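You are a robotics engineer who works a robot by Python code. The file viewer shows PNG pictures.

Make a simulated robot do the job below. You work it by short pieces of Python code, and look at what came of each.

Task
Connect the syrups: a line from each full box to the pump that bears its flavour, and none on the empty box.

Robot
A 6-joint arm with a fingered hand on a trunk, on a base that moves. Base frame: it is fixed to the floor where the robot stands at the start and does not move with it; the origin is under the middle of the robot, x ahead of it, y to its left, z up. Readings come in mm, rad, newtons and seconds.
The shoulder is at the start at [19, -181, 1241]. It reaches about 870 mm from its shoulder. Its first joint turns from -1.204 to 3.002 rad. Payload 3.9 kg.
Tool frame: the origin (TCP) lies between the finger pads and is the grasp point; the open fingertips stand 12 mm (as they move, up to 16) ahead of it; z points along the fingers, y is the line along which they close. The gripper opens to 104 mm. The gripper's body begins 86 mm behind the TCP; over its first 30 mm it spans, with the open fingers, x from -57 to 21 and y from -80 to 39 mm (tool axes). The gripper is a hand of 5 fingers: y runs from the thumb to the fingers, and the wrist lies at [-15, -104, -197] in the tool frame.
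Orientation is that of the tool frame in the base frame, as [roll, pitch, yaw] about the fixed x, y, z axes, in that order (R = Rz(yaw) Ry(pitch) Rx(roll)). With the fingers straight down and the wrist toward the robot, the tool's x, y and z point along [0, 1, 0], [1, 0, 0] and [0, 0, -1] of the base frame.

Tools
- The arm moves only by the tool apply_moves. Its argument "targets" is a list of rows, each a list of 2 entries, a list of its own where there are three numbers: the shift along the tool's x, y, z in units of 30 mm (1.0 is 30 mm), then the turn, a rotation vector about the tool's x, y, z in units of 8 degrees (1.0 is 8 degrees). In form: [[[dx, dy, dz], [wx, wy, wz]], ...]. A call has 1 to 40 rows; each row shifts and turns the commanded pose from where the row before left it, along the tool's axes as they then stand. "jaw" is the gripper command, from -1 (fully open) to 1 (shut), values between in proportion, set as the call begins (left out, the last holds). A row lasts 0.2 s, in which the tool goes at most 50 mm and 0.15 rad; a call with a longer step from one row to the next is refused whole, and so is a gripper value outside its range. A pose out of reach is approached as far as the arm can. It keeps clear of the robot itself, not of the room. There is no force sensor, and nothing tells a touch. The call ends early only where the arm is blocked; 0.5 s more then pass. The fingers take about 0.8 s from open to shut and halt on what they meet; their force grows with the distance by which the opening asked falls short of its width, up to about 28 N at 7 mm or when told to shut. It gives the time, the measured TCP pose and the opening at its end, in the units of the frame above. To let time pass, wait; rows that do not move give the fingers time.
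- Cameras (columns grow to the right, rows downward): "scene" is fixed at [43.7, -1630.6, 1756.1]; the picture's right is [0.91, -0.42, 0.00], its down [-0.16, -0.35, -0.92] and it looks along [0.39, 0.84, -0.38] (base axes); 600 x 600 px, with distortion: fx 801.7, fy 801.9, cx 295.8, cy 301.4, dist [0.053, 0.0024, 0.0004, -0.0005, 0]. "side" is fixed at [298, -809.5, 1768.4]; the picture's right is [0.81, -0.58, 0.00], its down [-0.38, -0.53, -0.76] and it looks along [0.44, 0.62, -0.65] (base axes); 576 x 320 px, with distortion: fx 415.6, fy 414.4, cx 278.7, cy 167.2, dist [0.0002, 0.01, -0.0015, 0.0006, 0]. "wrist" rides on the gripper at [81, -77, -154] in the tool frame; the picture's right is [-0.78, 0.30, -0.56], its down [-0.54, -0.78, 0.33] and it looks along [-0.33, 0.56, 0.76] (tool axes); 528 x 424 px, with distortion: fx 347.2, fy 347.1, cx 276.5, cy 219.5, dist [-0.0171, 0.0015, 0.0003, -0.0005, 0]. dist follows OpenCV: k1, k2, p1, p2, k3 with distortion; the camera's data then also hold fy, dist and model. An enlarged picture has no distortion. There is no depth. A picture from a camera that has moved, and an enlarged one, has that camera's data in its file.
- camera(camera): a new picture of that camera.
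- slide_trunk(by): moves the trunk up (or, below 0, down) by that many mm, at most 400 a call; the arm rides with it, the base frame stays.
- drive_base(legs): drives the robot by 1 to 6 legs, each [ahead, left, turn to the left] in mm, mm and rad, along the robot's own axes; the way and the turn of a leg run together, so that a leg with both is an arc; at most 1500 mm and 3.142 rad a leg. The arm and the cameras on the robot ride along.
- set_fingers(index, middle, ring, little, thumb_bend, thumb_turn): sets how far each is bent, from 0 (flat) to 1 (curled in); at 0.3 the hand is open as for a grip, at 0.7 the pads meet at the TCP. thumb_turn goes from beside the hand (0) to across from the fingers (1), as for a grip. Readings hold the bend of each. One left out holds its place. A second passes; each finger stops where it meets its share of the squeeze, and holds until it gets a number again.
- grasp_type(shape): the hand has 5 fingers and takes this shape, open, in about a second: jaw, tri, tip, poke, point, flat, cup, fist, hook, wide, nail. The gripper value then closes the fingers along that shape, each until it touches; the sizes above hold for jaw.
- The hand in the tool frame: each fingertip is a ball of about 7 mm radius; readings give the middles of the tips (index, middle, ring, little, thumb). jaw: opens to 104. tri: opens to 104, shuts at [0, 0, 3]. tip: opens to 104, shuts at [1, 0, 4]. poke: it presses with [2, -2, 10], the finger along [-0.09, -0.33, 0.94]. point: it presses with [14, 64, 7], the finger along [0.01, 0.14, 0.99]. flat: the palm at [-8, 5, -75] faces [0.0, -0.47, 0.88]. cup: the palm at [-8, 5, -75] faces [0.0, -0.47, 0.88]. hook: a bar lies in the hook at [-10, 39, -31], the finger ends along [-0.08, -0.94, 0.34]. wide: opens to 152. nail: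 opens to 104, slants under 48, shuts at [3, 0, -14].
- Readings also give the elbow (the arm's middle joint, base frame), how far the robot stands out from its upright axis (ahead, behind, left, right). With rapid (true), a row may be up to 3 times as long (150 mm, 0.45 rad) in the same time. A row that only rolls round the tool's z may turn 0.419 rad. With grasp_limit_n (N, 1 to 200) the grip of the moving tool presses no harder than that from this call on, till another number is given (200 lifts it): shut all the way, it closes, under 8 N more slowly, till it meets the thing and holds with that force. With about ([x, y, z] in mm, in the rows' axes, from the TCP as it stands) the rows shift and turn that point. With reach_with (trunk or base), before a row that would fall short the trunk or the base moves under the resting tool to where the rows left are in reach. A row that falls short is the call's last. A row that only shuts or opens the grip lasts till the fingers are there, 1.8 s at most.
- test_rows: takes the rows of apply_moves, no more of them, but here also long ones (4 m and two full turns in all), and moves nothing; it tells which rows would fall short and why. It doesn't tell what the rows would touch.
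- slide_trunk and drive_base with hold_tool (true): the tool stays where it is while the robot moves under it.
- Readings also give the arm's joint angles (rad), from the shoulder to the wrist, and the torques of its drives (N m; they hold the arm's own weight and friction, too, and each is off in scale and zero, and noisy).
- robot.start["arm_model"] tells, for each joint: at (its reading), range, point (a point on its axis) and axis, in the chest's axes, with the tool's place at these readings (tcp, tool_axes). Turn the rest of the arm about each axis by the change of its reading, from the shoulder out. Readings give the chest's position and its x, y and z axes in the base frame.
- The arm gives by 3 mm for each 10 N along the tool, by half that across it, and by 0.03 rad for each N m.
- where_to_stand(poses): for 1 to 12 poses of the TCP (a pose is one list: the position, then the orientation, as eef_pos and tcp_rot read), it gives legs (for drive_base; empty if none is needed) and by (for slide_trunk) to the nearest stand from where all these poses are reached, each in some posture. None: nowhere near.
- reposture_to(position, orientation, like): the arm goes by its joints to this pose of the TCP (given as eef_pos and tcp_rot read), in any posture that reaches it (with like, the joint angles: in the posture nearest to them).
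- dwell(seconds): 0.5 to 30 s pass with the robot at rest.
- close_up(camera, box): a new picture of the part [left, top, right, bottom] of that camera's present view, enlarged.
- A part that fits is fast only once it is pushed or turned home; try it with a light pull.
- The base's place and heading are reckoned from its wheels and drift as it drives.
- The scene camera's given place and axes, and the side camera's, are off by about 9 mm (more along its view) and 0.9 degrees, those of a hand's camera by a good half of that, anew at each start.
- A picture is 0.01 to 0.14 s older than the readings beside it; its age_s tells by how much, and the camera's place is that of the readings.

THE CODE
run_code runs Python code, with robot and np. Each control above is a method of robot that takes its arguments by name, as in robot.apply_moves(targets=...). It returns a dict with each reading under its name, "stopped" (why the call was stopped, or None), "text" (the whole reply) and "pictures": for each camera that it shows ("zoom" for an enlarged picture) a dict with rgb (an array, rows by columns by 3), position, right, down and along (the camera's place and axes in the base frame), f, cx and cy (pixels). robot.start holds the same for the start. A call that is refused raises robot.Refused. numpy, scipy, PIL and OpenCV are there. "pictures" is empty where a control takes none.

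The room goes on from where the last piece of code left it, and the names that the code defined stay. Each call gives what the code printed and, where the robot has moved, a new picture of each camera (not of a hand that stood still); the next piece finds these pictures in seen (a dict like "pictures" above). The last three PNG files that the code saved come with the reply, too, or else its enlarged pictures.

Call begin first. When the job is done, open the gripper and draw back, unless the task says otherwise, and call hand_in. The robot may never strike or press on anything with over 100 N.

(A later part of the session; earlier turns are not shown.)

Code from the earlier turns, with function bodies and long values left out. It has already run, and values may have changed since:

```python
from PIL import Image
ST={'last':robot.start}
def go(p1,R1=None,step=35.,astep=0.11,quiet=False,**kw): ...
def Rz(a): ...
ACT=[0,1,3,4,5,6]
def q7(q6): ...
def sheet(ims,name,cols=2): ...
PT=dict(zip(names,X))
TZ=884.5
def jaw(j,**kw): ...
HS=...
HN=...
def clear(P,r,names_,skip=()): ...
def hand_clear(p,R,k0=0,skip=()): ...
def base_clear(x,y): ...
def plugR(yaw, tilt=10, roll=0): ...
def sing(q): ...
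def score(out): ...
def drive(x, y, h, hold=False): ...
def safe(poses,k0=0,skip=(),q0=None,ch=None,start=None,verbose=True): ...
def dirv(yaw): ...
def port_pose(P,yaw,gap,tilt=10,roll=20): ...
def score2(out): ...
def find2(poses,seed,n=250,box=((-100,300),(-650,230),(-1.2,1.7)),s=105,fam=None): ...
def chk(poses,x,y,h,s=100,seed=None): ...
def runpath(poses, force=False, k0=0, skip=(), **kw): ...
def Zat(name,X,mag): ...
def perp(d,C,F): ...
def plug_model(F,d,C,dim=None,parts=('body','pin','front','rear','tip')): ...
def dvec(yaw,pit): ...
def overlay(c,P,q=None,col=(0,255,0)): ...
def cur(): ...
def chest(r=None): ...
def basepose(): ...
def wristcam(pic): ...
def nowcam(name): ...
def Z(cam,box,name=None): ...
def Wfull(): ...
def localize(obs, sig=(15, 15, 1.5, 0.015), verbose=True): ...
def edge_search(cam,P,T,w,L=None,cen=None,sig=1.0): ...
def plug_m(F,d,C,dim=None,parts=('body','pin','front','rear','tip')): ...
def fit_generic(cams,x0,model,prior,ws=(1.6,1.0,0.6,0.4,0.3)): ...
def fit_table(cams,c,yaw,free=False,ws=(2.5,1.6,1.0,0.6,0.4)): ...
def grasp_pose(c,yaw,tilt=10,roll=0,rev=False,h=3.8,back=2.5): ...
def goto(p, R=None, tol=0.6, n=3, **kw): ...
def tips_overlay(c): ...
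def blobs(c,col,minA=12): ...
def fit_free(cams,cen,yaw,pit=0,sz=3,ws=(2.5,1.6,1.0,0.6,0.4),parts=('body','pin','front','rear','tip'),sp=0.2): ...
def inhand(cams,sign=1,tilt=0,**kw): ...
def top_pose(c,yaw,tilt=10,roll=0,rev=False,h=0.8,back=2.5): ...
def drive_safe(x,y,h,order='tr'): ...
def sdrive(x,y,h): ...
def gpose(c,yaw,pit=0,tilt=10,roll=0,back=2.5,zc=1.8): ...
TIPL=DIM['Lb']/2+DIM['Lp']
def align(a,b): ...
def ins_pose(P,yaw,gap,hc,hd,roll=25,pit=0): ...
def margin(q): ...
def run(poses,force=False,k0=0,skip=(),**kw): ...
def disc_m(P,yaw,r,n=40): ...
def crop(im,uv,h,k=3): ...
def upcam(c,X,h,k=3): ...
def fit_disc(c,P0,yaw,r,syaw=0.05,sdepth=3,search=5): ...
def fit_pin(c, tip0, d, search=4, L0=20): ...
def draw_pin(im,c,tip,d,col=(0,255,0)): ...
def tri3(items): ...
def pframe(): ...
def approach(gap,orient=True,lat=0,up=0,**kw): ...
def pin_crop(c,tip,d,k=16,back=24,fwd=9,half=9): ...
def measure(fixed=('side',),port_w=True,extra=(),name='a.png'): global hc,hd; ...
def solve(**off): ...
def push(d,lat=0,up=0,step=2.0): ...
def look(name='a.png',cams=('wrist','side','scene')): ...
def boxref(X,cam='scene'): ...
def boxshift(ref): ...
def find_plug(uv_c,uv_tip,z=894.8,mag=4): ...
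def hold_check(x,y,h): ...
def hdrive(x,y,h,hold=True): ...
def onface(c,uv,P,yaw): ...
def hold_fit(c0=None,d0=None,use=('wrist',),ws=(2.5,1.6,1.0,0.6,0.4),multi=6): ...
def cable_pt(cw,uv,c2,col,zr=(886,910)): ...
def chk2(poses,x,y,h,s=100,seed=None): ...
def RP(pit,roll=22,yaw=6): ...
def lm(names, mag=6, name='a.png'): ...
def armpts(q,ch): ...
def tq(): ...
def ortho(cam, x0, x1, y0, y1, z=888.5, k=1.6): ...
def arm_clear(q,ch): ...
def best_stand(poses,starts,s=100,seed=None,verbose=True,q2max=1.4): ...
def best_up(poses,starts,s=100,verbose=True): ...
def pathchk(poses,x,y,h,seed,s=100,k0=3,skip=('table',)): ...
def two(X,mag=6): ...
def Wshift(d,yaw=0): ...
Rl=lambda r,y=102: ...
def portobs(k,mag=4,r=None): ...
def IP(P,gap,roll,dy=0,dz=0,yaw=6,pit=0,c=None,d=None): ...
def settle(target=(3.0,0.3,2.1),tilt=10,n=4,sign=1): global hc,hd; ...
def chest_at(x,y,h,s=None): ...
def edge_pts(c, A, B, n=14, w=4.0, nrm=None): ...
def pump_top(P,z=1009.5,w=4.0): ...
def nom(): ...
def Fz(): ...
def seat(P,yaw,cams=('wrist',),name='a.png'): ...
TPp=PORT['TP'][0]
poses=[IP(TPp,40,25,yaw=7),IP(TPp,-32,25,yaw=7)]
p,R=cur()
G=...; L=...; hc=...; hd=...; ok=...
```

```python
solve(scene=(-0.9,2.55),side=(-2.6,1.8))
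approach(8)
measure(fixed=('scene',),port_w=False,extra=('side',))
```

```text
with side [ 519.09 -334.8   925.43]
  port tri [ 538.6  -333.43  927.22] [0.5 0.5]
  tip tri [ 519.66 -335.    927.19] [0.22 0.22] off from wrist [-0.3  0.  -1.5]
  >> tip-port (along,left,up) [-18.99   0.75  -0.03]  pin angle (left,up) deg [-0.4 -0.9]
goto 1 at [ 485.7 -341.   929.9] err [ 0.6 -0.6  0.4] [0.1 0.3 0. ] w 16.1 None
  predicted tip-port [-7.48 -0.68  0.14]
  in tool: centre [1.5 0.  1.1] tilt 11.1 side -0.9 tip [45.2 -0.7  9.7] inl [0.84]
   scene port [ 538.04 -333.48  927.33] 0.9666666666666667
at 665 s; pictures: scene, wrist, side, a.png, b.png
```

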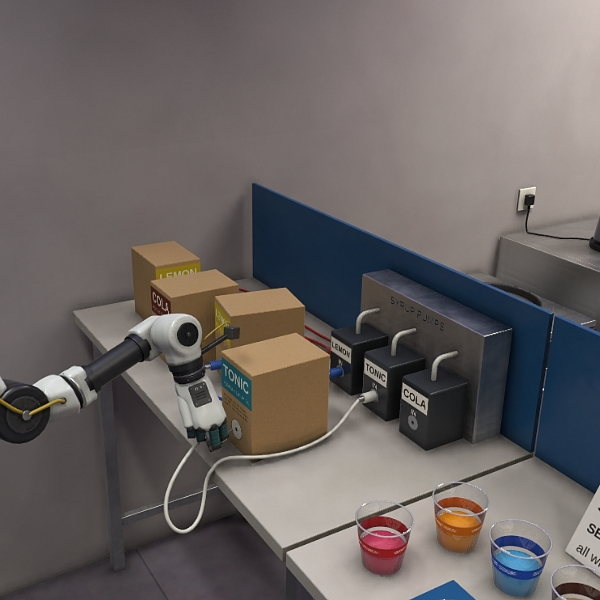

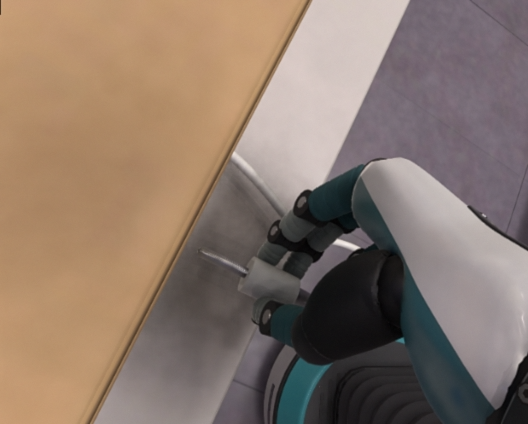

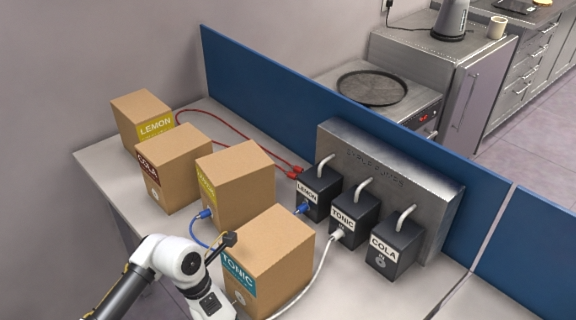

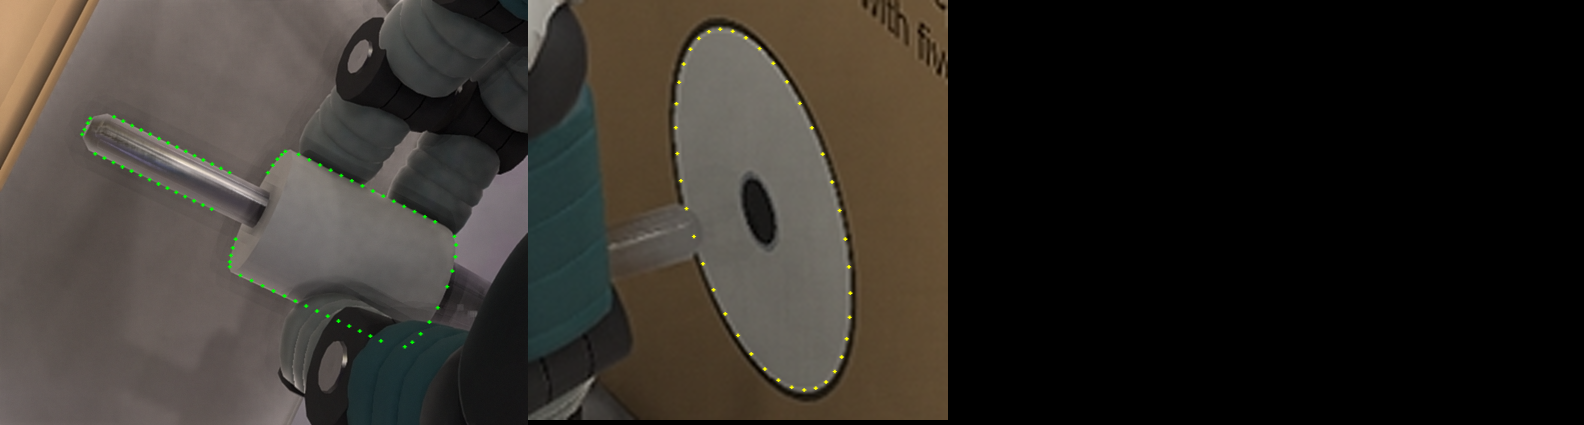

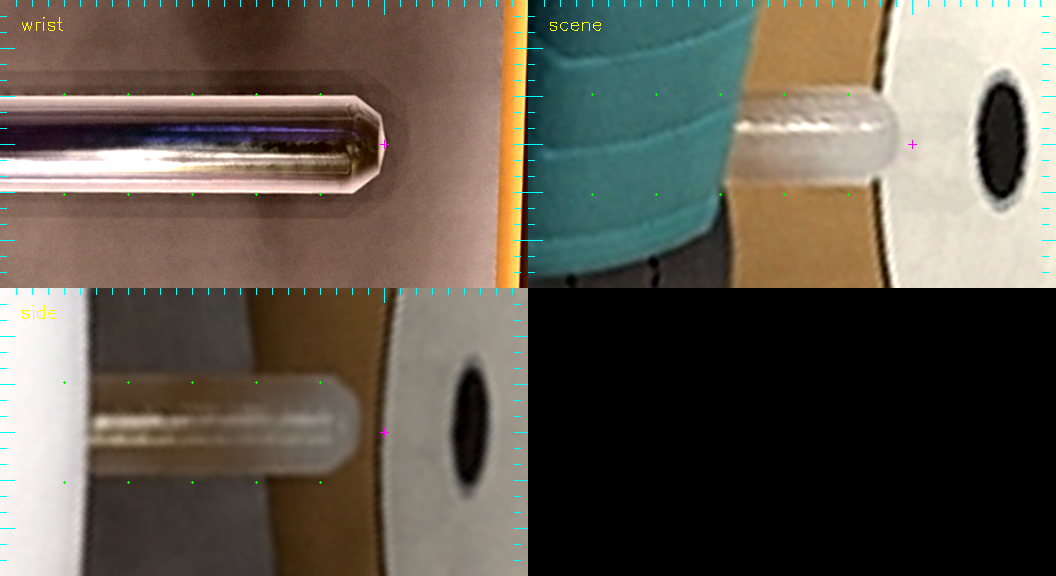

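```python
solve(scene=(-0.9,-0.55),side=(-1.6,-0.5))
ref=boxref(PT['TtFR'])
p,R=cur();G['tt']=hc+TIPL*hd+R.T@G['tipoff']
push(3.5);tau0=np.array(ST['last']['joint torques'])
e=nom();push(8,lat=-e[1]*0.5,up=-e[2]*0.5);tq();print(Fz(),boxshift(ref))
look(cams=('scene','side','wrist'))
```

```text
with side [ 530.64 -334.91  926.89]
  tip tri [ 530.92 -335.07  927.88] [0.63 0.63] off from wrist [-0.6  0.2 -1.2]
  >> tip-port (along,left,up) [-7.82 -0.7   0.66]  pin angle (left,up) deg [-0.2 -0.2]
push 3.5 moved [ 3.07  0.49 -1.  ] rot [ 0.   -0.06 -0.06] w 16.1 None dtau [ 0.53  0.61  0.09 -0.56  0.17  0.11 -0.04]
   nominal tip-port [-4.75 -0.26 -0.3 ]
push 8 moved [7.36 0.25 1.2 ] rot [0.   0.   0.11] w 14.4 None dtau [ 0.88 -0.79 -0.01  0.06 -0.14 -0.03 -0.02]
   nominal tip-port [2.61 0.08 0.9 ]
   tau-tau0 [ 0.88 -0.79 -0.01  0.06 -0.14 -0.03 -0.02] [9.1, 13.2, 3.7] [-10.7, 12.7, 3.1] [-0.9, -16.7, 2.7]
0.650810048330743 (array([0., 0.]), 1.0)
at 667 s; pictures: scene, wrist, side, a.png
```

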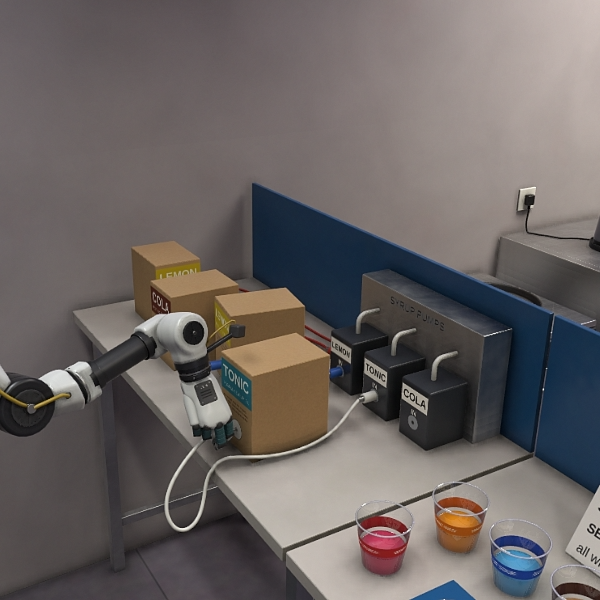

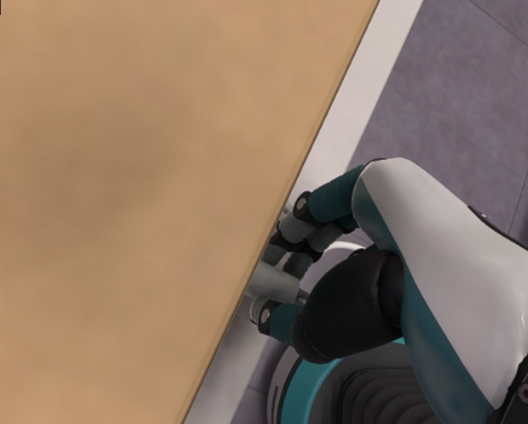

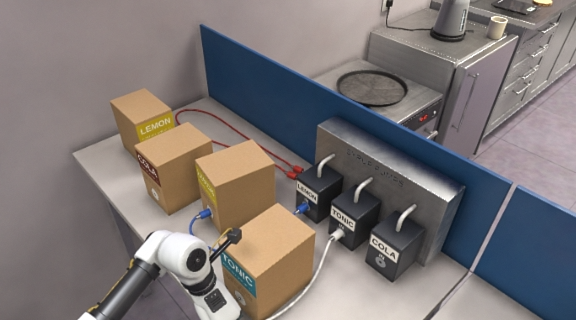

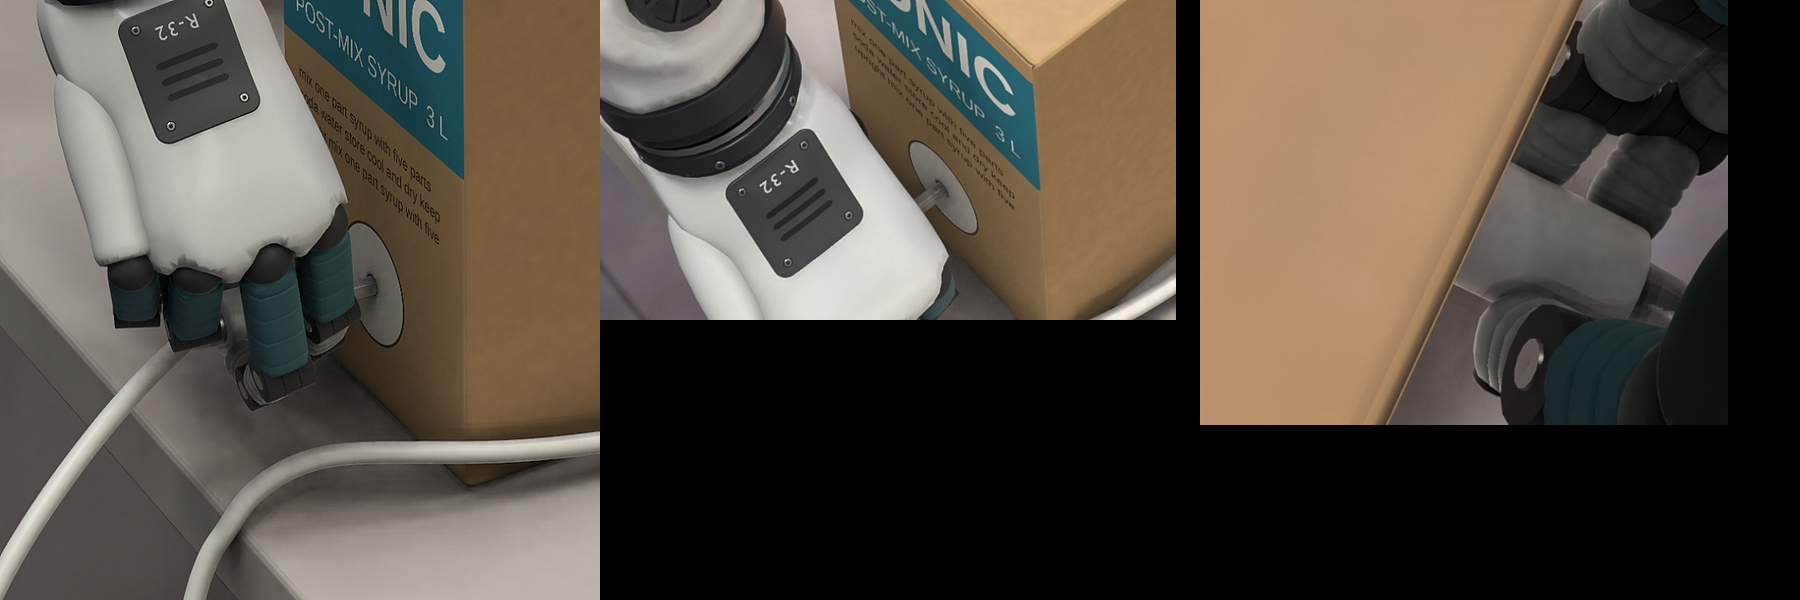

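```python
for d in (7,6):
    e=nom();push(d,lat=-e[1]*0.6,up=-e[2]*0.6);tq();print(Fz(),boxshift(ref))
    if Fz()>9:break
look(cams=('scene','side','wrist'))
```

```text
push 7 moved [ 6.78 -0.5  -1.5 ] rot [0. 0. 0.] w 14.3 None dtau [1.05 1.36 0.07 0.25 0.12 0.43 0.04]
   nominal tip-port [ 9.4  -0.42 -0.6 ]
   tau-tau0 [ 1.93  0.57  0.06  0.31 -0.02  0.4   0.02] [9.1, 13.2, 3.7] [-9.8, 13.3, 2.6] [-0.9, -16.7, 2.7]
1.8204531267727988 (array([0., 0.]), 1.0)
push 6 moved [4.95 0.19 0.8 ] rot [-0.01  0.17 -0.  ] w 14.3 None dtau [ 0.94 -0.96 -0.35  0.35 -0.23  0.28  0.08]
   nominal tip-port [14.34 -0.22  0.07]
   tau-tau0 [ 2.87 -0.39 -0.29  0.66 -0.25  0.68  0.1 ] [9.1, 13.2, 3.7] [-9.8, 13.3, 2.6] [-0.8, -16.7, 3.4]
3.2931810339418104 (array([0., 0.]), 1.0)
at 670 s; pictures: scene, wrist, side, a.png
```

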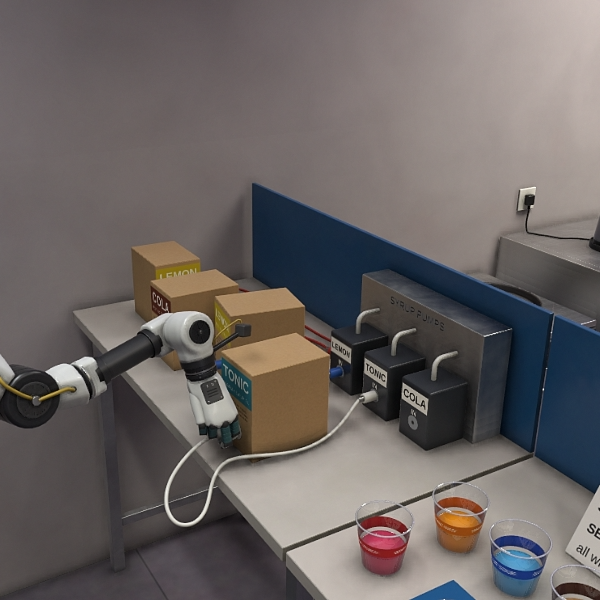

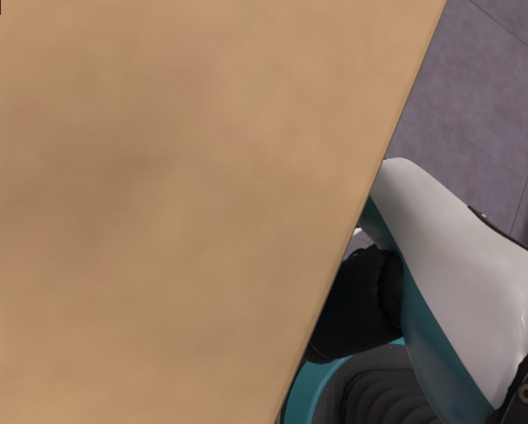

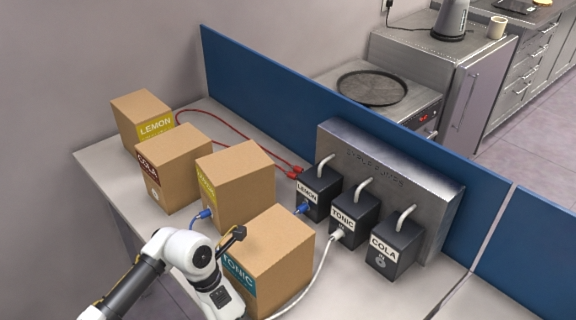

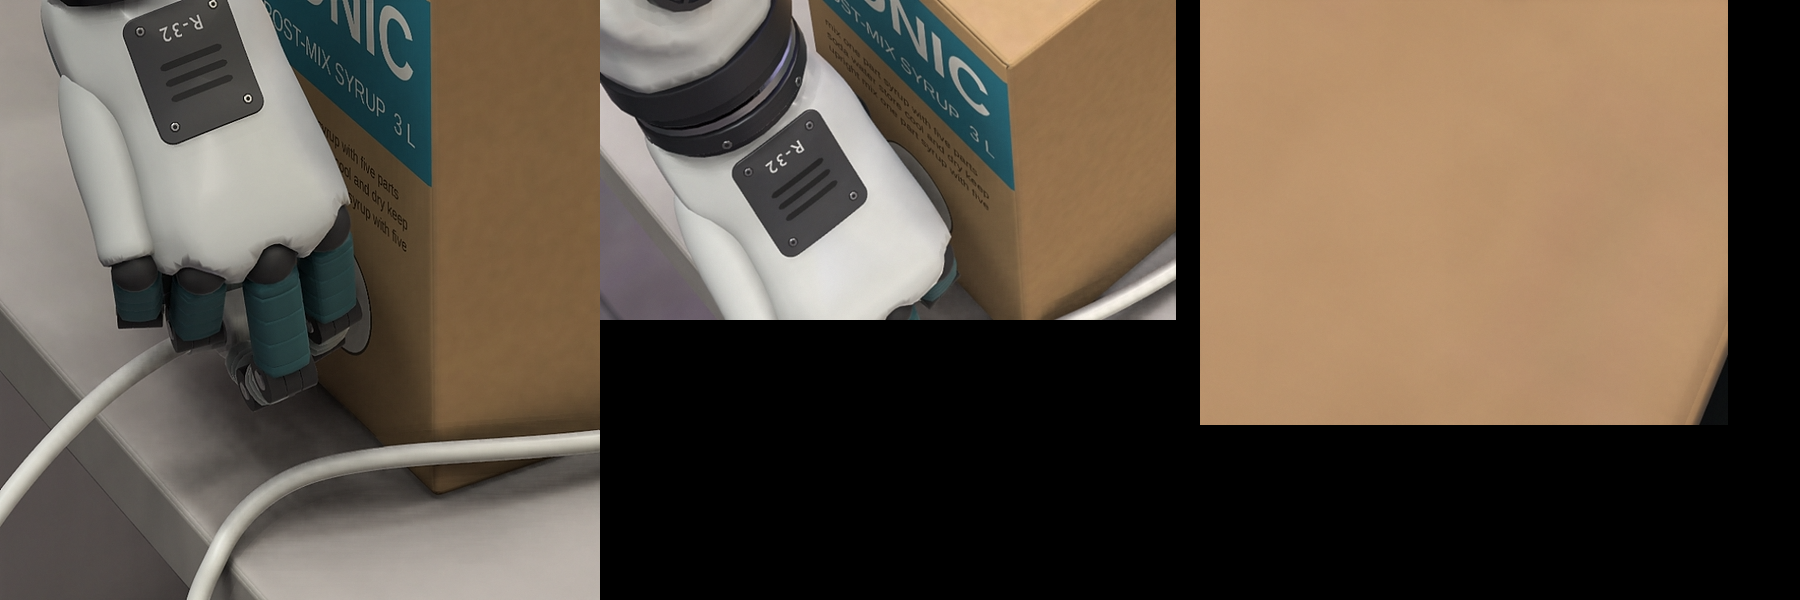

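```python
for k in range(7):
    e=nom()
    if e[0]>31.5:break
    push(min(4,33-e[0]),lat=-e[1]*0.4,up=-e[2]*0.4);tq();f=Fz();bs=boxshift(ref);print(round(f,1),bs)
    if f>22 or np.abs(bs[0]).max()>2.5:break
look(cams=('scene','side'))
```

```text
push 4 moved [ 2.   -1.11 -0.2 ] rot [-0.17  0.05  0.03] w 14.8 None dtau [ 0.9  -0.33  0.22  0.41  0.09  0.5  -0.02]
   nominal tip-port [16.33 -1.32 -0.19]
   tau-tau0 [ 3.77 -0.72 -0.07  1.07 -0.16  1.18  0.08] [7.3, 13.3, 4.1] [-8.5, 13.8, 2.9] [-0.8, -16.7, 3.4]
5.4 (array([0., 0.]), 1.0)
push 4 moved [ 3.1  -0.12  1.5 ] rot [0.11 0.12 0.02] w 14.9 None dtau [2.13 1.32 0.01 0.94 0.   0.99 0.21]
   nominal tip-port [19.43 -1.42  1.23]
   tau-tau0 [ 5.9   0.6  -0.06  2.01 -0.16  2.17  0.29] [7.3, 13.3, 4.1] [-8.5, 13.8, 2.9] [-0.8, -16.7, 3.4]
9.9 (array([0., 0.]), 1.0)
push 4 moved [ 2.77  0.52 -2.9 ] rot [-0.06  0.06 -0.01] w 14.9 None dtau [-0.12 -0.91 -0.07 -0.43  0.1   0.12 -0.03]
   nominal tip-port [22.2  -0.91 -1.72]
   tau-tau0 [ 5.78 -0.31 -0.13  1.58 -0.06  2.29  0.26] [7.3, 13.3, 4.1] [-8.5, 13.8, 2.9] [-0.8, -16.7, 3.4]
10.4 (array([0., 0.]), 1.0)
push 4 moved [ 3.47 -0.46  1.3 ] rot [ 0.06 -0.11  0.01] w 15.0 None dtau [ 0.46 -0.98  0.03  0.43  0.03  0.    0.06]
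   nominal tip-port [25.67 -1.36 -0.33]
   tau-tau0 [ 6.24 -1.29 -0.1   2.01 -0.03  2.29  0.32] [7.3, 13.3, 4.1] [-8.5, 13.8, 2.9] [-0.8, -16.7, 3.4]
10.4 (array([0., 0.]), 1.0)
push 4 moved [5.13 0.98 0.2 ] rot [-0.11  0.05 -0.02] w 14.9 None dtau [ 0.85 -0.44 -0.19  0.63  0.06  0.29 -0.01]
   nominal tip-port [30.8  -0.4  -0.18]
   tau-tau0 [ 7.09 -1.73 -0.29  2.64  0.03  2.58  0.31] [7.3, 13.3, 4.1] [-8.5, 13.8, 2.9] [-0.8, -16.7, 3.4]
11.7 (array([0., 0.]), 1.0)
push 2.202894638861938 moved [ 0.3  -0.03 -0.1 ] rot [-0.06  0.23  0.11] w 14.9 None dtau [1.   1.52 0.25 0.25 0.   0.59 0.08]
   nominal tip-port [31.08 -0.35 -0.47]
   tau-tau0 [ 8.09 -0.21 -0.04  2.89  0.03  3.17  0.39] [7.3, 13.3, 4.1] [-8.5, 13.8, 2.9] [-0.8, -16.7, 3.4]
14.4 (array([0., 0.]), 1.0)
push 1.9150677207048759 moved [-0.2   0.02  0.1 ] rot [-0.    0.11  0.  ] w 14.9 None dtau [ 1.17 -0.29 -0.02  0.47 -0.14  0.58  0.1 ]
   nominal tip-port [30.88 -0.33 -0.46]
   tau-tau0 [ 9.26 -0.5  -0.06  3.36 -0.11  3.75  0.49] [7.3, 13.3, 4.1] [-8.7, 13.9, 2.9] [-0.8, -16.7, 3.4]
17.1 (array([0., 0.]), 1.0)
at 676 s; pictures: scene, wrist, side, a.png
```

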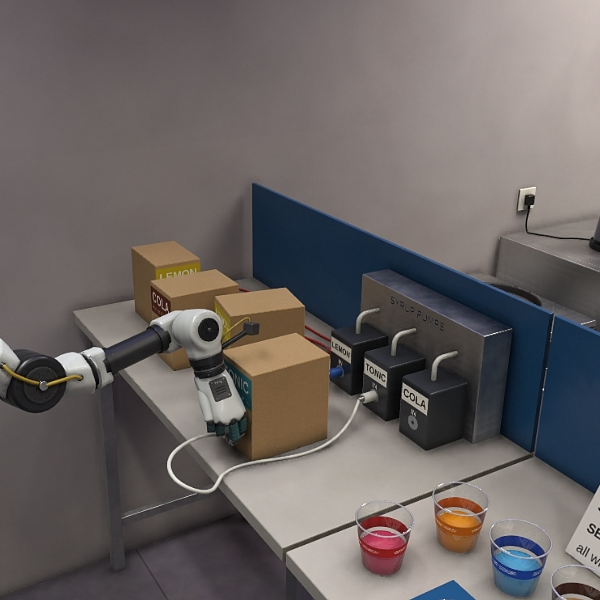

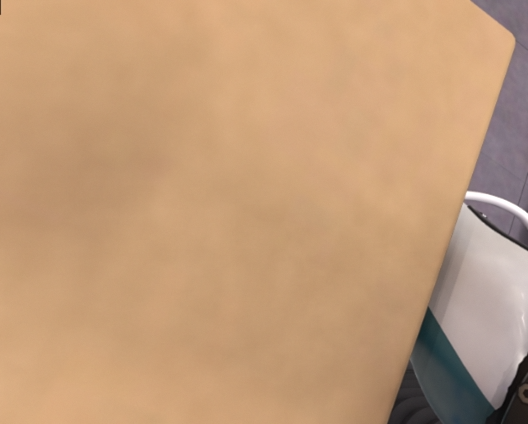

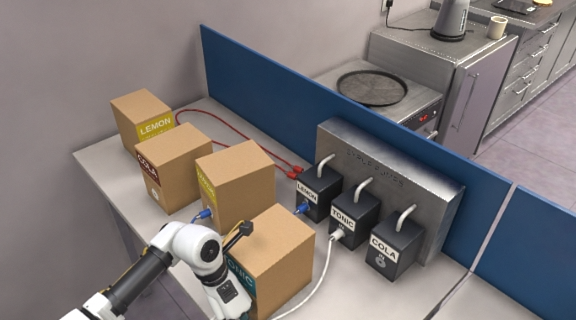

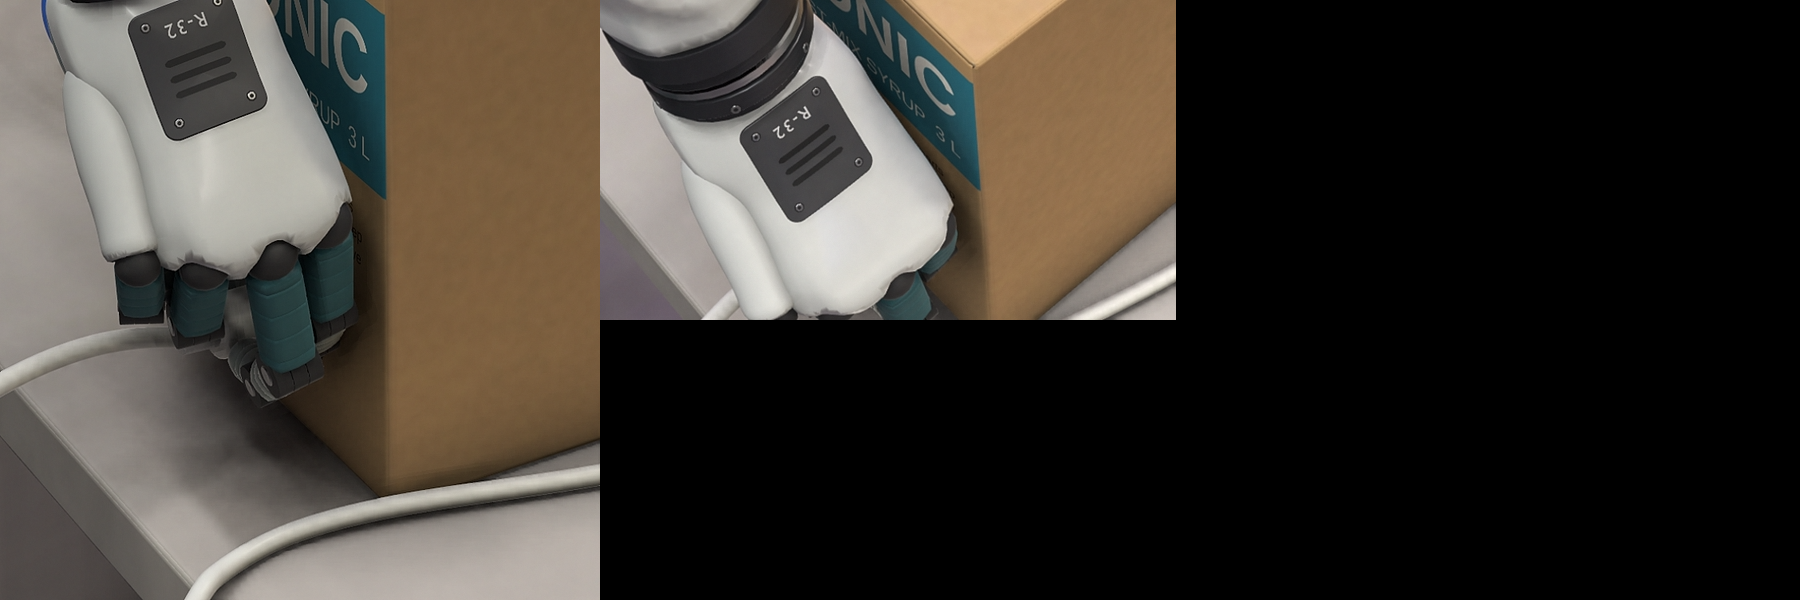

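```python
for k in range(6):
    if Fz()<3.5:break
    push(-2.2);print(Fz())
jaw(0.25)
p,R=cur()
go(p-4*dirv(7)+[0,0,3],R,step=3,quiet=True)
go(p-14*dirv(7)+R@[0,0,-30],R,step=8,quiet=True)
go(p-45*dirv(7)+R@[0,0,-50],R,step=15)
cs=seat(G['P'],7,('wrist','scene','side'))
print(boxshift(ref))
```

```text
push -2.2 moved [ 0.3  -0.03  0.3 ] rot [ 0.   -0.11 -0.  ] w 14.5 None dtau [-1.8  -0.56 -0.06 -0.52  0.24 -0.99 -0.11]
   nominal tip-port [31.18 -0.36 -0.07]
12.559363172780104
push -2.2 moved [-0.29  0.13  0.1 ] rot [ 0.06 -0.23 -0.33] w 14.5 None dtau [-1.28 -1.02  0.13 -0.14 -0.01 -0.74 -0.13]
   nominal tip-port [30.91 -0.49  0.22]
9.198005533001377
push -2.2 moved [-0.88  0.19 -1.1 ] rot [-0.06 -0.    0.05] w 14.6 None dtau [-0.51  0.33 -0.07 -0.35  0.23 -0.49 -0.06]
   nominal tip-port [30.02 -0.26 -0.89]
7.134191910432184
push -2.2 moved [-0.59  0.16  1.5 ] rot [ 0.01 -0.29 -0.  ] w 14.9 None dtau [-1.98 -1.49 -0.1  -0.7   0.17 -0.83 -0.1 ]
   nominal tip-port [29.45 -0.1   0.84]
3.9636780648348444
push -2.2 moved [-1.02 -0.1   0.1 ] rot [-0.05 -0.12  0.1 ] w 14.9 None dtau [-1.41  0.62  0.03 -0.9   0.19 -0.78 -0.12]
   nominal tip-port [28.44 -0.12  1.03]
3.2476946687084096
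jaw 0.25 w 39.8 [0.55, 0.55, 0.96, 0.97, 0.54, 1.0] [[9.5, 26.8, 4.8], [-8.6, 27.0, 4.0], [-24.7, -5.9, -57.0], [-37.6, -8.3, -63.2], [-0.5, -28.3, 2.8]]
t 683.6 pos [ 447.9 -358.5  972.8] rot [-2.748 -0.183  0.013] w 39.8 stop None
   err [-1.64   0.468 -0.825] [ 0.131 -0.569  0.02 ]
(array([0., 0.]), 1.0)
at 684 s; pictures: scene, wrist, side, a.png
```

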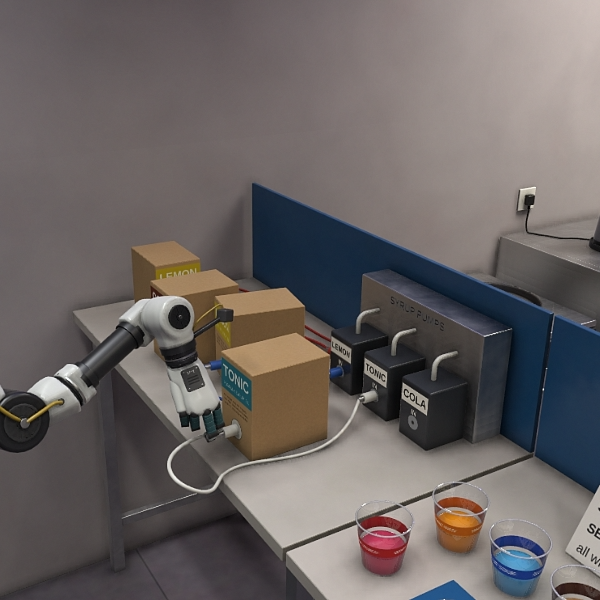

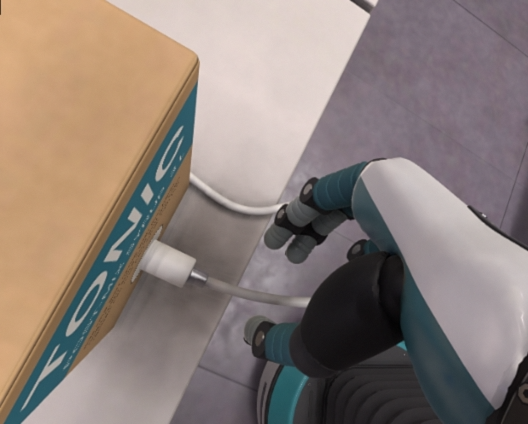

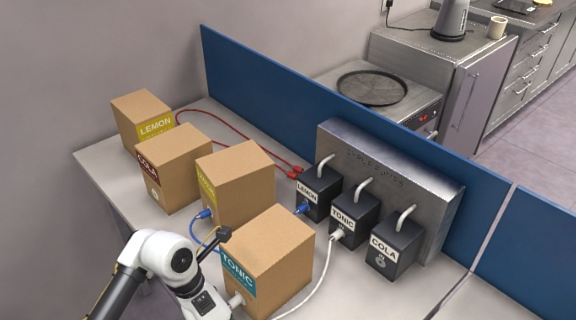

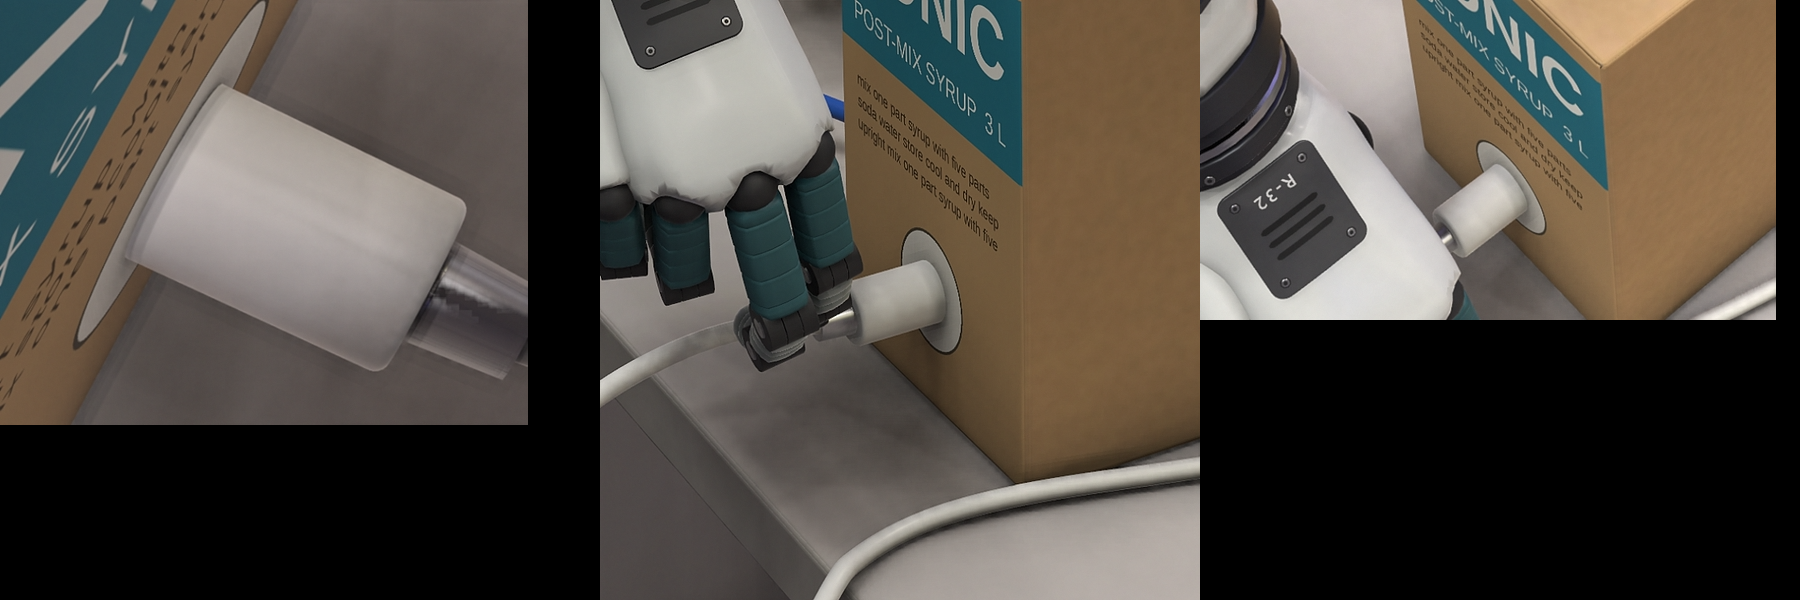

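```python
a=Z('side',[160,90,330,200]);Image.fromarray(a['rgb']).resize((1152,int(1152*a['rgb'].shape[0]/a['rgb'].shape[1])),Image.LANCZOS).save('a.png')
b=Zat('side',np.array([925,-20,895]),6);Image.fromarray(b['rgb']).resize((1152,640),Image.LANCZOS).save('b.png')
c1,y1,o1=fit_table([b],PT['R1'],-85);c2,y2,o2=fit_table([b],PT['R2'],-72)
sheet(o1+o2,'c.png',2)
print(list(zip(HN,HS.round(0).tolist())))
for nm,c,yw in (('R1',c1,y1),('R2',c2,y2)):
    for roll in (0,8,15,22):
        p,R=grasp_pose(c,yw,5,roll,True,3)
        print(nm,roll,hand_clear(p,R,3,('table',)))
```

```text
centre [909.4 -38.7 894.9] yaw -92.9 pitch 0.3 dims [10.3 29.5  3.1 29.7] inl [0.66]
centre [945.8 -25.5 895. ] yaw -61.4 pitch -0.2 dims [10.3 29.5  3.1 29.7] inl [0.46]
[('ti', [9.0, 17.0, 3.0, 7.0]), ('tm', [-9.0, 17.0, 3.0, 7.0]), ('tt', [0.0, -17.0, 3.0, 7.0]), ('pipI', [14.0, 45.0, -22.0, 9.0]), ('pipM', [-8.0, 47.0, -22.0, 9.0]), ('mcpI', [13.0, 32.0, -62.0, 12.0]), ('pipR', [-26.0, 35.0, -25.0, 9.0]), ('pipL', [-42.0, 25.0, -35.0, 8.0]), ('mcpL', [-46.0, 15.0, -70.0, 12.0]), ('palm1', [2.0, 5.0, -85.0, 22.0]), ('palm2', [-36.0, 5.0, -85.0, 22.0]), ('palm3', [0.0, -20.0, -110.0, 22.0]), ('palm4', [-35.0, -20.0, -110.0, 22.0]), ('thumb', [3.0, -38.0, -20.0, 10.0]), ('thbase', [7.0, -35.0, -60.0, 16.0]), ('neck', [-15.0, -50.0, -125.0, 35.0]), ('neck2', [-15.0, -71.0, -153.0, 39.0]), ('wrist', [-15.0, -104.0, -197.0, 58.0]), ('cam', [85.0, -79.0, -163.0, 22.0]), ('brk', [45.0, -75.0, -160.0, 14.0])]
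R1 0 (-29.9, 'wrist', 'lemon')
R1 8 (-1.0, 'wrist', 'lemon')
R1 15 (5.9, 'palm2', 'panel')
R1 22 (4.5, 'palm2', 'panel')
R2 0 (7.6, 'neck2', 'panel')
R2 8 (-12.3, 'wrist', 'panel')
R2 15 (-20.0, 'wrist', 'panel')
R2 22 (-12.6, 'wrist', 'panel')
at 684 s; pictures: a.png, b.png, c.png
```

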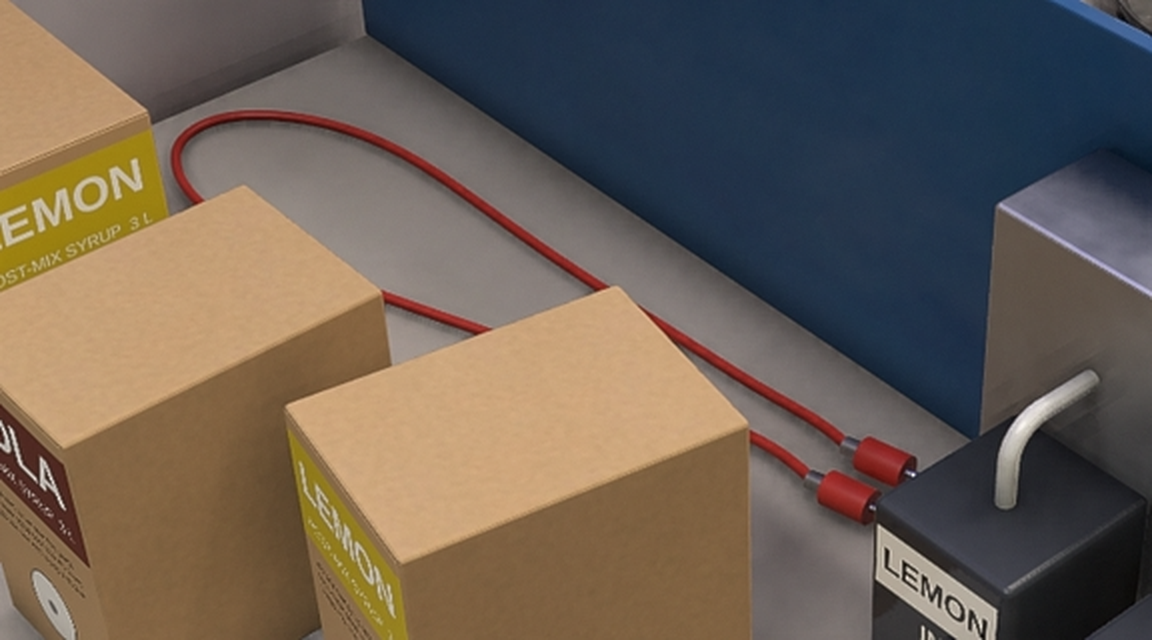

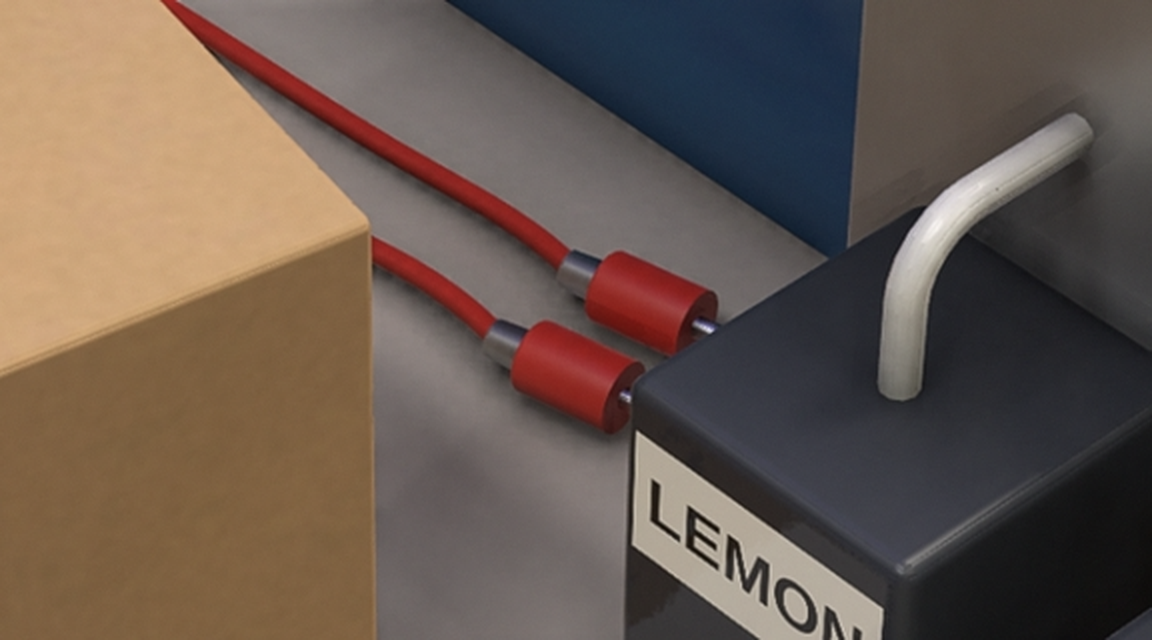

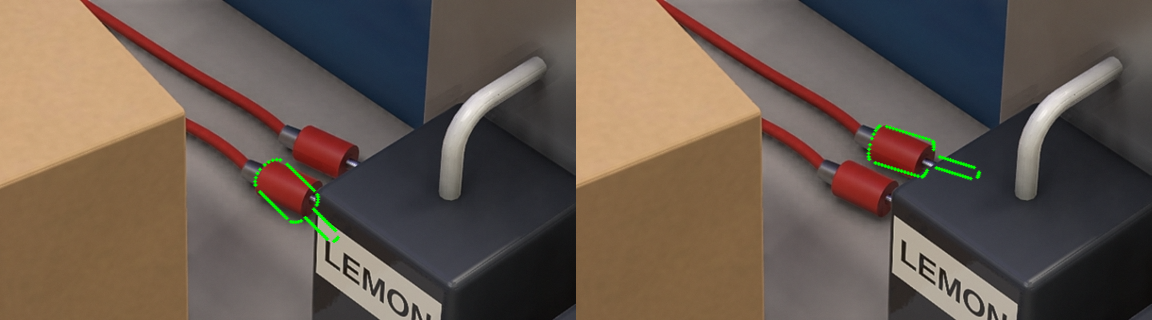

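```python
import time
t0=time.time()
for c in [(850,100),(850,230)]:
    for yw in (-40,-10,20,50,90):
        p,R=gpose([c[0],c[1],894.8],yw,0,10,0,3);h=hand_clear(p,R,3,('table',))
        if h[0]<8: print(c,yw,'hand',h);continue
        b=best_stand([(p,R)],[(150,0,0.9),(100,150,0.3)],verbose=False)
        print(c,yw,'hand',h,'score %.2f stand (%.0f,%.0f,%.2f)'%b[:4],b[4][0][0][ACT].round(2),b[4][0][1])
print(time.time()-t0)
```

```text
(850, 100) -40 hand (32.0, 'cam', 'part') score 0.30 stand (216,105,0.75) [ 0.98  0.21  0.25 -0.22 -1.81  2.88] (10.4, 'el', 'cola')
(850, 100) -10 hand (53.1, 'cam', 'part') score 0.20 stand (169,169,0.55) [ 1.02  0.1   0.15 -0.55 -1.47  2.4 ] (7.0, 'fore', 'cola')
(850, 100) 20 hand (25.8, 'wrist', 'cola') score -0.10 stand (127,182,0.40) [ 1.11  0.04  0.03 -0.75 -1.04  2.04] (0.5, 'fore', 'cola')
(850, 100) 50 hand (-6.9, 'wrist', 'cola')
(850, 100) 90 hand (-5.2, 'wrist', 'lemon')
(850, 230) -40 hand (18.4, 'cam', 'part') score 0.23 stand (175,151,1.22) [ 0.83  0.6   0.32  0.11 -1.86  2.94] (7.9, 'el', 'far')
(850, 230) -10 hand (39.6, 'cam', 'part') score 0.15 stand (204,73,1.00) [ 1.01  0.2   0.17 -0.37 -1.66  2.66] (5.2, 'fore', 'far')
(850, 230) 20 hand (35.8, 'wrist', 'far') score -0.46 stand (135,231,0.51) [ 1.15  0.01  0.03 -0.76 -1.08  2.17] (23.4, 'fore', 'far')
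(850, 230) 50 hand (9.3, 'wrist', 'far') score -0.64 stand (136,2,0.96) [ 0.84  0.19  0.46 -0.56 -1.18  1.78] (-22.5, 'fore', 'far')
(850, 230) 90 hand (6.9, 'wrist', 'cola')
14.32404899597168
at 684 s; pictures: none, as the robot has not moved
```

```python
a=Z('side',[165,95,315,190])
im=ortho(a,700,1020,-90,560,888.1,1.6);Image.fromarray(im).save('a.png')
def pinch_pose(x,y,hy,tilt=5,roll=0,h=10.5):
    return np.array([x,y,TZ+h]),plugR(hy,tilt,roll)
for (x,y,hy) in [(903,30,95),(893,80,105),(875,130,110),(852,190,112)]:
    for roll in (0,8,15):
        for tilt in (5,):
            p,R=pinch_pose(x,y,hy,tilt,roll);h=hand_clear(p,R,3,('table',))
            if h[0]<5: print(x,y,roll,'hand',h);continue
            b=best_stand([(p,R)],[(150,0,0.9),(150,-200,1.2),(100,150,0.3)],verbose=False)
            print(x,y,roll,'hand',h,'score %.2f stand (%.0f,%.0f,%.2f)'%b[:4],b[4][0][0][ACT].round(2),b[4][0][1])
```

```text
903 30 0 hand (-35.2, 'wrist', 'lemon')
903 30 8 hand (-7.4, 'wrist', 'lemon')
903 30 15 hand (18.0, 'wrist', 'lemon') score 0.85 stand (120,189,0.99) [ 0.22  1.03  0.75  1.02 -0.96  0.25] (29.6, 'el', 'lemon')
893 80 0 hand (-22.9, 'wrist', 'lemon')
893 80 8 hand (1.9, 'wrist', 'lemon')
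893 80 15 hand (26.3, 'wrist', 'lemon') score 0.63 stand (168,139,0.51) [ 0.95  0.3   0.45  0.26 -1.04 -0.02] (22.2, 'el', 'cola')
875 130 0 hand (13.9, 'wrist', 'lemon') score 0.51 stand (178,192,0.12) [ 0.99 -0.07  0.37  0.2  -0.75 -0.26] (17.9, 'fore', 'cola')
875 130 8 hand (30.6, 'wrist', 'lemon') score 0.61 stand (162,144,0.37) [ 0.98  0.09  0.41  0.18 -0.9  -0.09] (21.5, 'el', 'cola')
875 130 15 hand (49.7, 'wrist', 'lemon') score 0.68 stand (191,133,0.35) [ 0.99  0.04  0.42  0.12 -1.03 -0.03] (23.9, 'el', 'cola')
852 190 0 hand (22.5, 'wrist', 'cola') score 0.24 stand (113,157,0.43) [ 1.02  0.1   0.3   0.21 -0.68 -0.11] (8.5, 'fore', 'cola')
852 190 8 hand (52.0, 'wrist', 'cola') score 0.66 stand (173,206,0.19) [ 0.99 -0.08  0.41  0.11 -0.9  -0.15] (23.0, 'el', 'cola')
852 190 15 hand (75.0, 'pipM', 'part') score 0.67 stand (162,161,0.43) [ 0.99  0.07  0.42  0.13 -1.03 -0.02] (23.5, 'el', 'cola')
at 684 s; pictures: a.png
```

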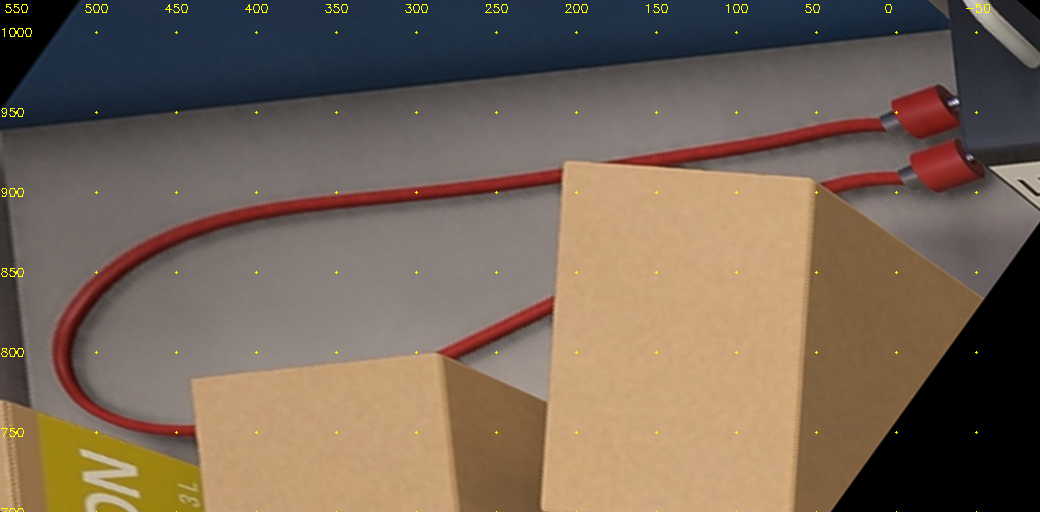

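```python
for (x,y) in [(893,75),(878,120)]:
  for hy in (120,140,165):
    for roll,tilt in ((0,5),(10,5),(10,-8)):
            p,R=pinch_pose(x,y,hy,tilt,roll);h=hand_clear(p,R,3,('table',))
            if h[0]<8: print(x,y,hy,roll,tilt,'hand',h);continue
            b=best_stand([(p,R)],[(150,0,0.9),(150,-200,1.2),(100,150,0.3)],verbose=False)
            print(x,y,hy,roll,tilt,'hand',h,'score %.2f stand (%.0f,%.0f,%.2f)'%b[:4],b[4][0][0][ACT].round(2),b[4][0][1])
```

```text
893 75 120 0 5 hand (-24.1, 'wrist', 'lemon')
893 75 120 10 5 hand (12.3, 'wrist', 'lemon') score 0.85 stand (90,0,1.37) [-0.2   1.2   0.86  1.43 -0.7   0.16] (29.8, 'fore', 'lemon')
893 75 120 10 -8 hand (19.1, 'wrist', 'lemon') score 0.87 stand (84,3,1.42) [-0.45  1.25  1.01  1.17 -0.63  0.49] (30.6, 'fore', 'cola')
893 75 140 0 5 hand (5.7, 'wrist', 'lemon')
893 75 140 10 5 hand (31.4, 'wrist', 'lemon') score 0.69 stand (126,-126,1.33) [ 0.49  0.91  0.64  0.99 -0.98 -0.28] (24.3, 'fore', 'lemon')
893 75 140 10 -8 hand (12.7, 'wrist', 'lemon') score 1.20 stand (115,172,1.06) [-0.07  1.13  1.02  1.28 -0.8  -0.42] (42.7, 'fore', 'lemon')
893 75 165 0 5 hand (3.7, 'cam', 'lemon')
893 75 165 10 5 hand (34.2, 'cam', 'lemon') score 1.30 stand (195,22,1.18) [-0.18  1.19  1.22  1.62 -0.9  -0.6 ] (45.7, 'fore', 'lemon')
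893 75 165 10 -8 hand (24.7, 'wrist', 'lemon') score 1.23 stand (146,152,1.05) [-0.13  1.18  1.09  1.56 -0.86 -0.92] (43.5, 'fore', 'lemon')
878 120 120 0 5 hand (-6.9, 'wrist', 'lemon')
878 120 120 10 5 hand (26.1, 'wrist', 'lemon') score 0.84 stand (74,67,1.24) [ 0.2   1.04  0.75  1.13 -0.87  0.02] (31.2, 'el', 'lemon')
878 120 120 10 -8 hand (52.6, 'wrist', 'lemon') score 0.61 stand (165,131,0.38) [ 0.99  0.04  0.38 -0.01 -0.88 -0.23] (21.5, 'el', 'cola')
878 120 140 0 5 hand (-3.5, 'wrist', 'lemon')
878 120 140 10 5 hand (33.8, 'wrist', 'lemon') score 0.74 stand (198,61,0.47) [ 0.97  0.11  0.49  0.39 -1.09 -0.57] (25.9, 'el', 'cola')
878 120 140 10 -8 hand (37.1, 'wrist', 'lemon') score 0.68 stand (68,17,1.23) [ 0.52  0.89  0.6   0.82 -0.92 -0.43] (23.8, 'el', 'lemon')
878 120 165 0 5 hand (36.2, 'wrist', 'lemon') score 1.27 stand (168,119,1.10) [-0.16  1.19  1.09  1.91 -0.86 -0.96] (44.7, 'fore', 'lemon')
878 120 165 10 5 hand (47.2, 'mcpL', 'part') score 1.30 stand (167,53,1.20) [-0.06  1.14  1.12  1.56 -0.98 -0.64] (49.9, 'fore', 'lemon')
878 120 165 10 -8 hand (34.3, 'wrist', 'lemon') score 1.28 stand (117,93,1.18) [-0.04  1.12  1.07  1.41 -0.87 -0.76] (46.3, 'el', 'lemon')
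at 684 s; pictures: none, as the robot has not moved
```

```python
pp,Rp=pinch_pose(886,95,120,3,11)
print(hand_clear(pp,Rp,3,('table',)))
poses=[(pp,Rp),(pp+[-10,0,100],Rp),(pp+[-50,0,240],Rp)]
b=best_stand(poses,[(74,67,1.24),(100,0,1.37),(120,150,1.1)],seed=q7([0.2,1.04,0.75,1.13,-0.87,0.02]))
def rel_pose(p,R,frm,to):
    M=Rz(np.degrees(to[2]-frm[2]));return M@(p-np.r_[frm[0],frm[1],0])+np.r_[to[0],to[1],0],M@R
st=np.array(b[1:4]);ph,Rh=rel_pose(*poses[-1],st,basepose());print(ph,np.degrees(np.arctan2(Rh[1,0],Rh[0,0])))
print(cur()[0],basepose(),ST['last']['joint angles'],ST['last']['trunk travel left (down, up)'])
```

```text
(20.1, 'wrist', 'lemon')
  score 0.65 stand (122,69,0.80) [[0.6, 93.2, 62.9, 1.0], [0.6, 105.2, 140.5, 0.9]]
       [ 0.87  0.51  0.49  0.46 -1.   -0.2 ] (22.6, 'el', 'cola') 23
       [ 0.72  0.59  1.04  0.5  -1.37 -0.  ] (35.2, 'el', 'lemon') 71
       [ 0.74  0.69  1.44  0.59 -1.76  0.18] (66.7, 'up', 'lemon') 81
[ 524.101 -419.722 1135.   ] 101.31352658091404
[ 466.96  -357.434  974.349] [-162.279 -222.639    0.482] [0.461, 0.346, 0.0, 1.496, 0.012, -1.883, 1.906] [-453.0, 5.0]
at 684 s; pictures: none, as the robot has not moved
```

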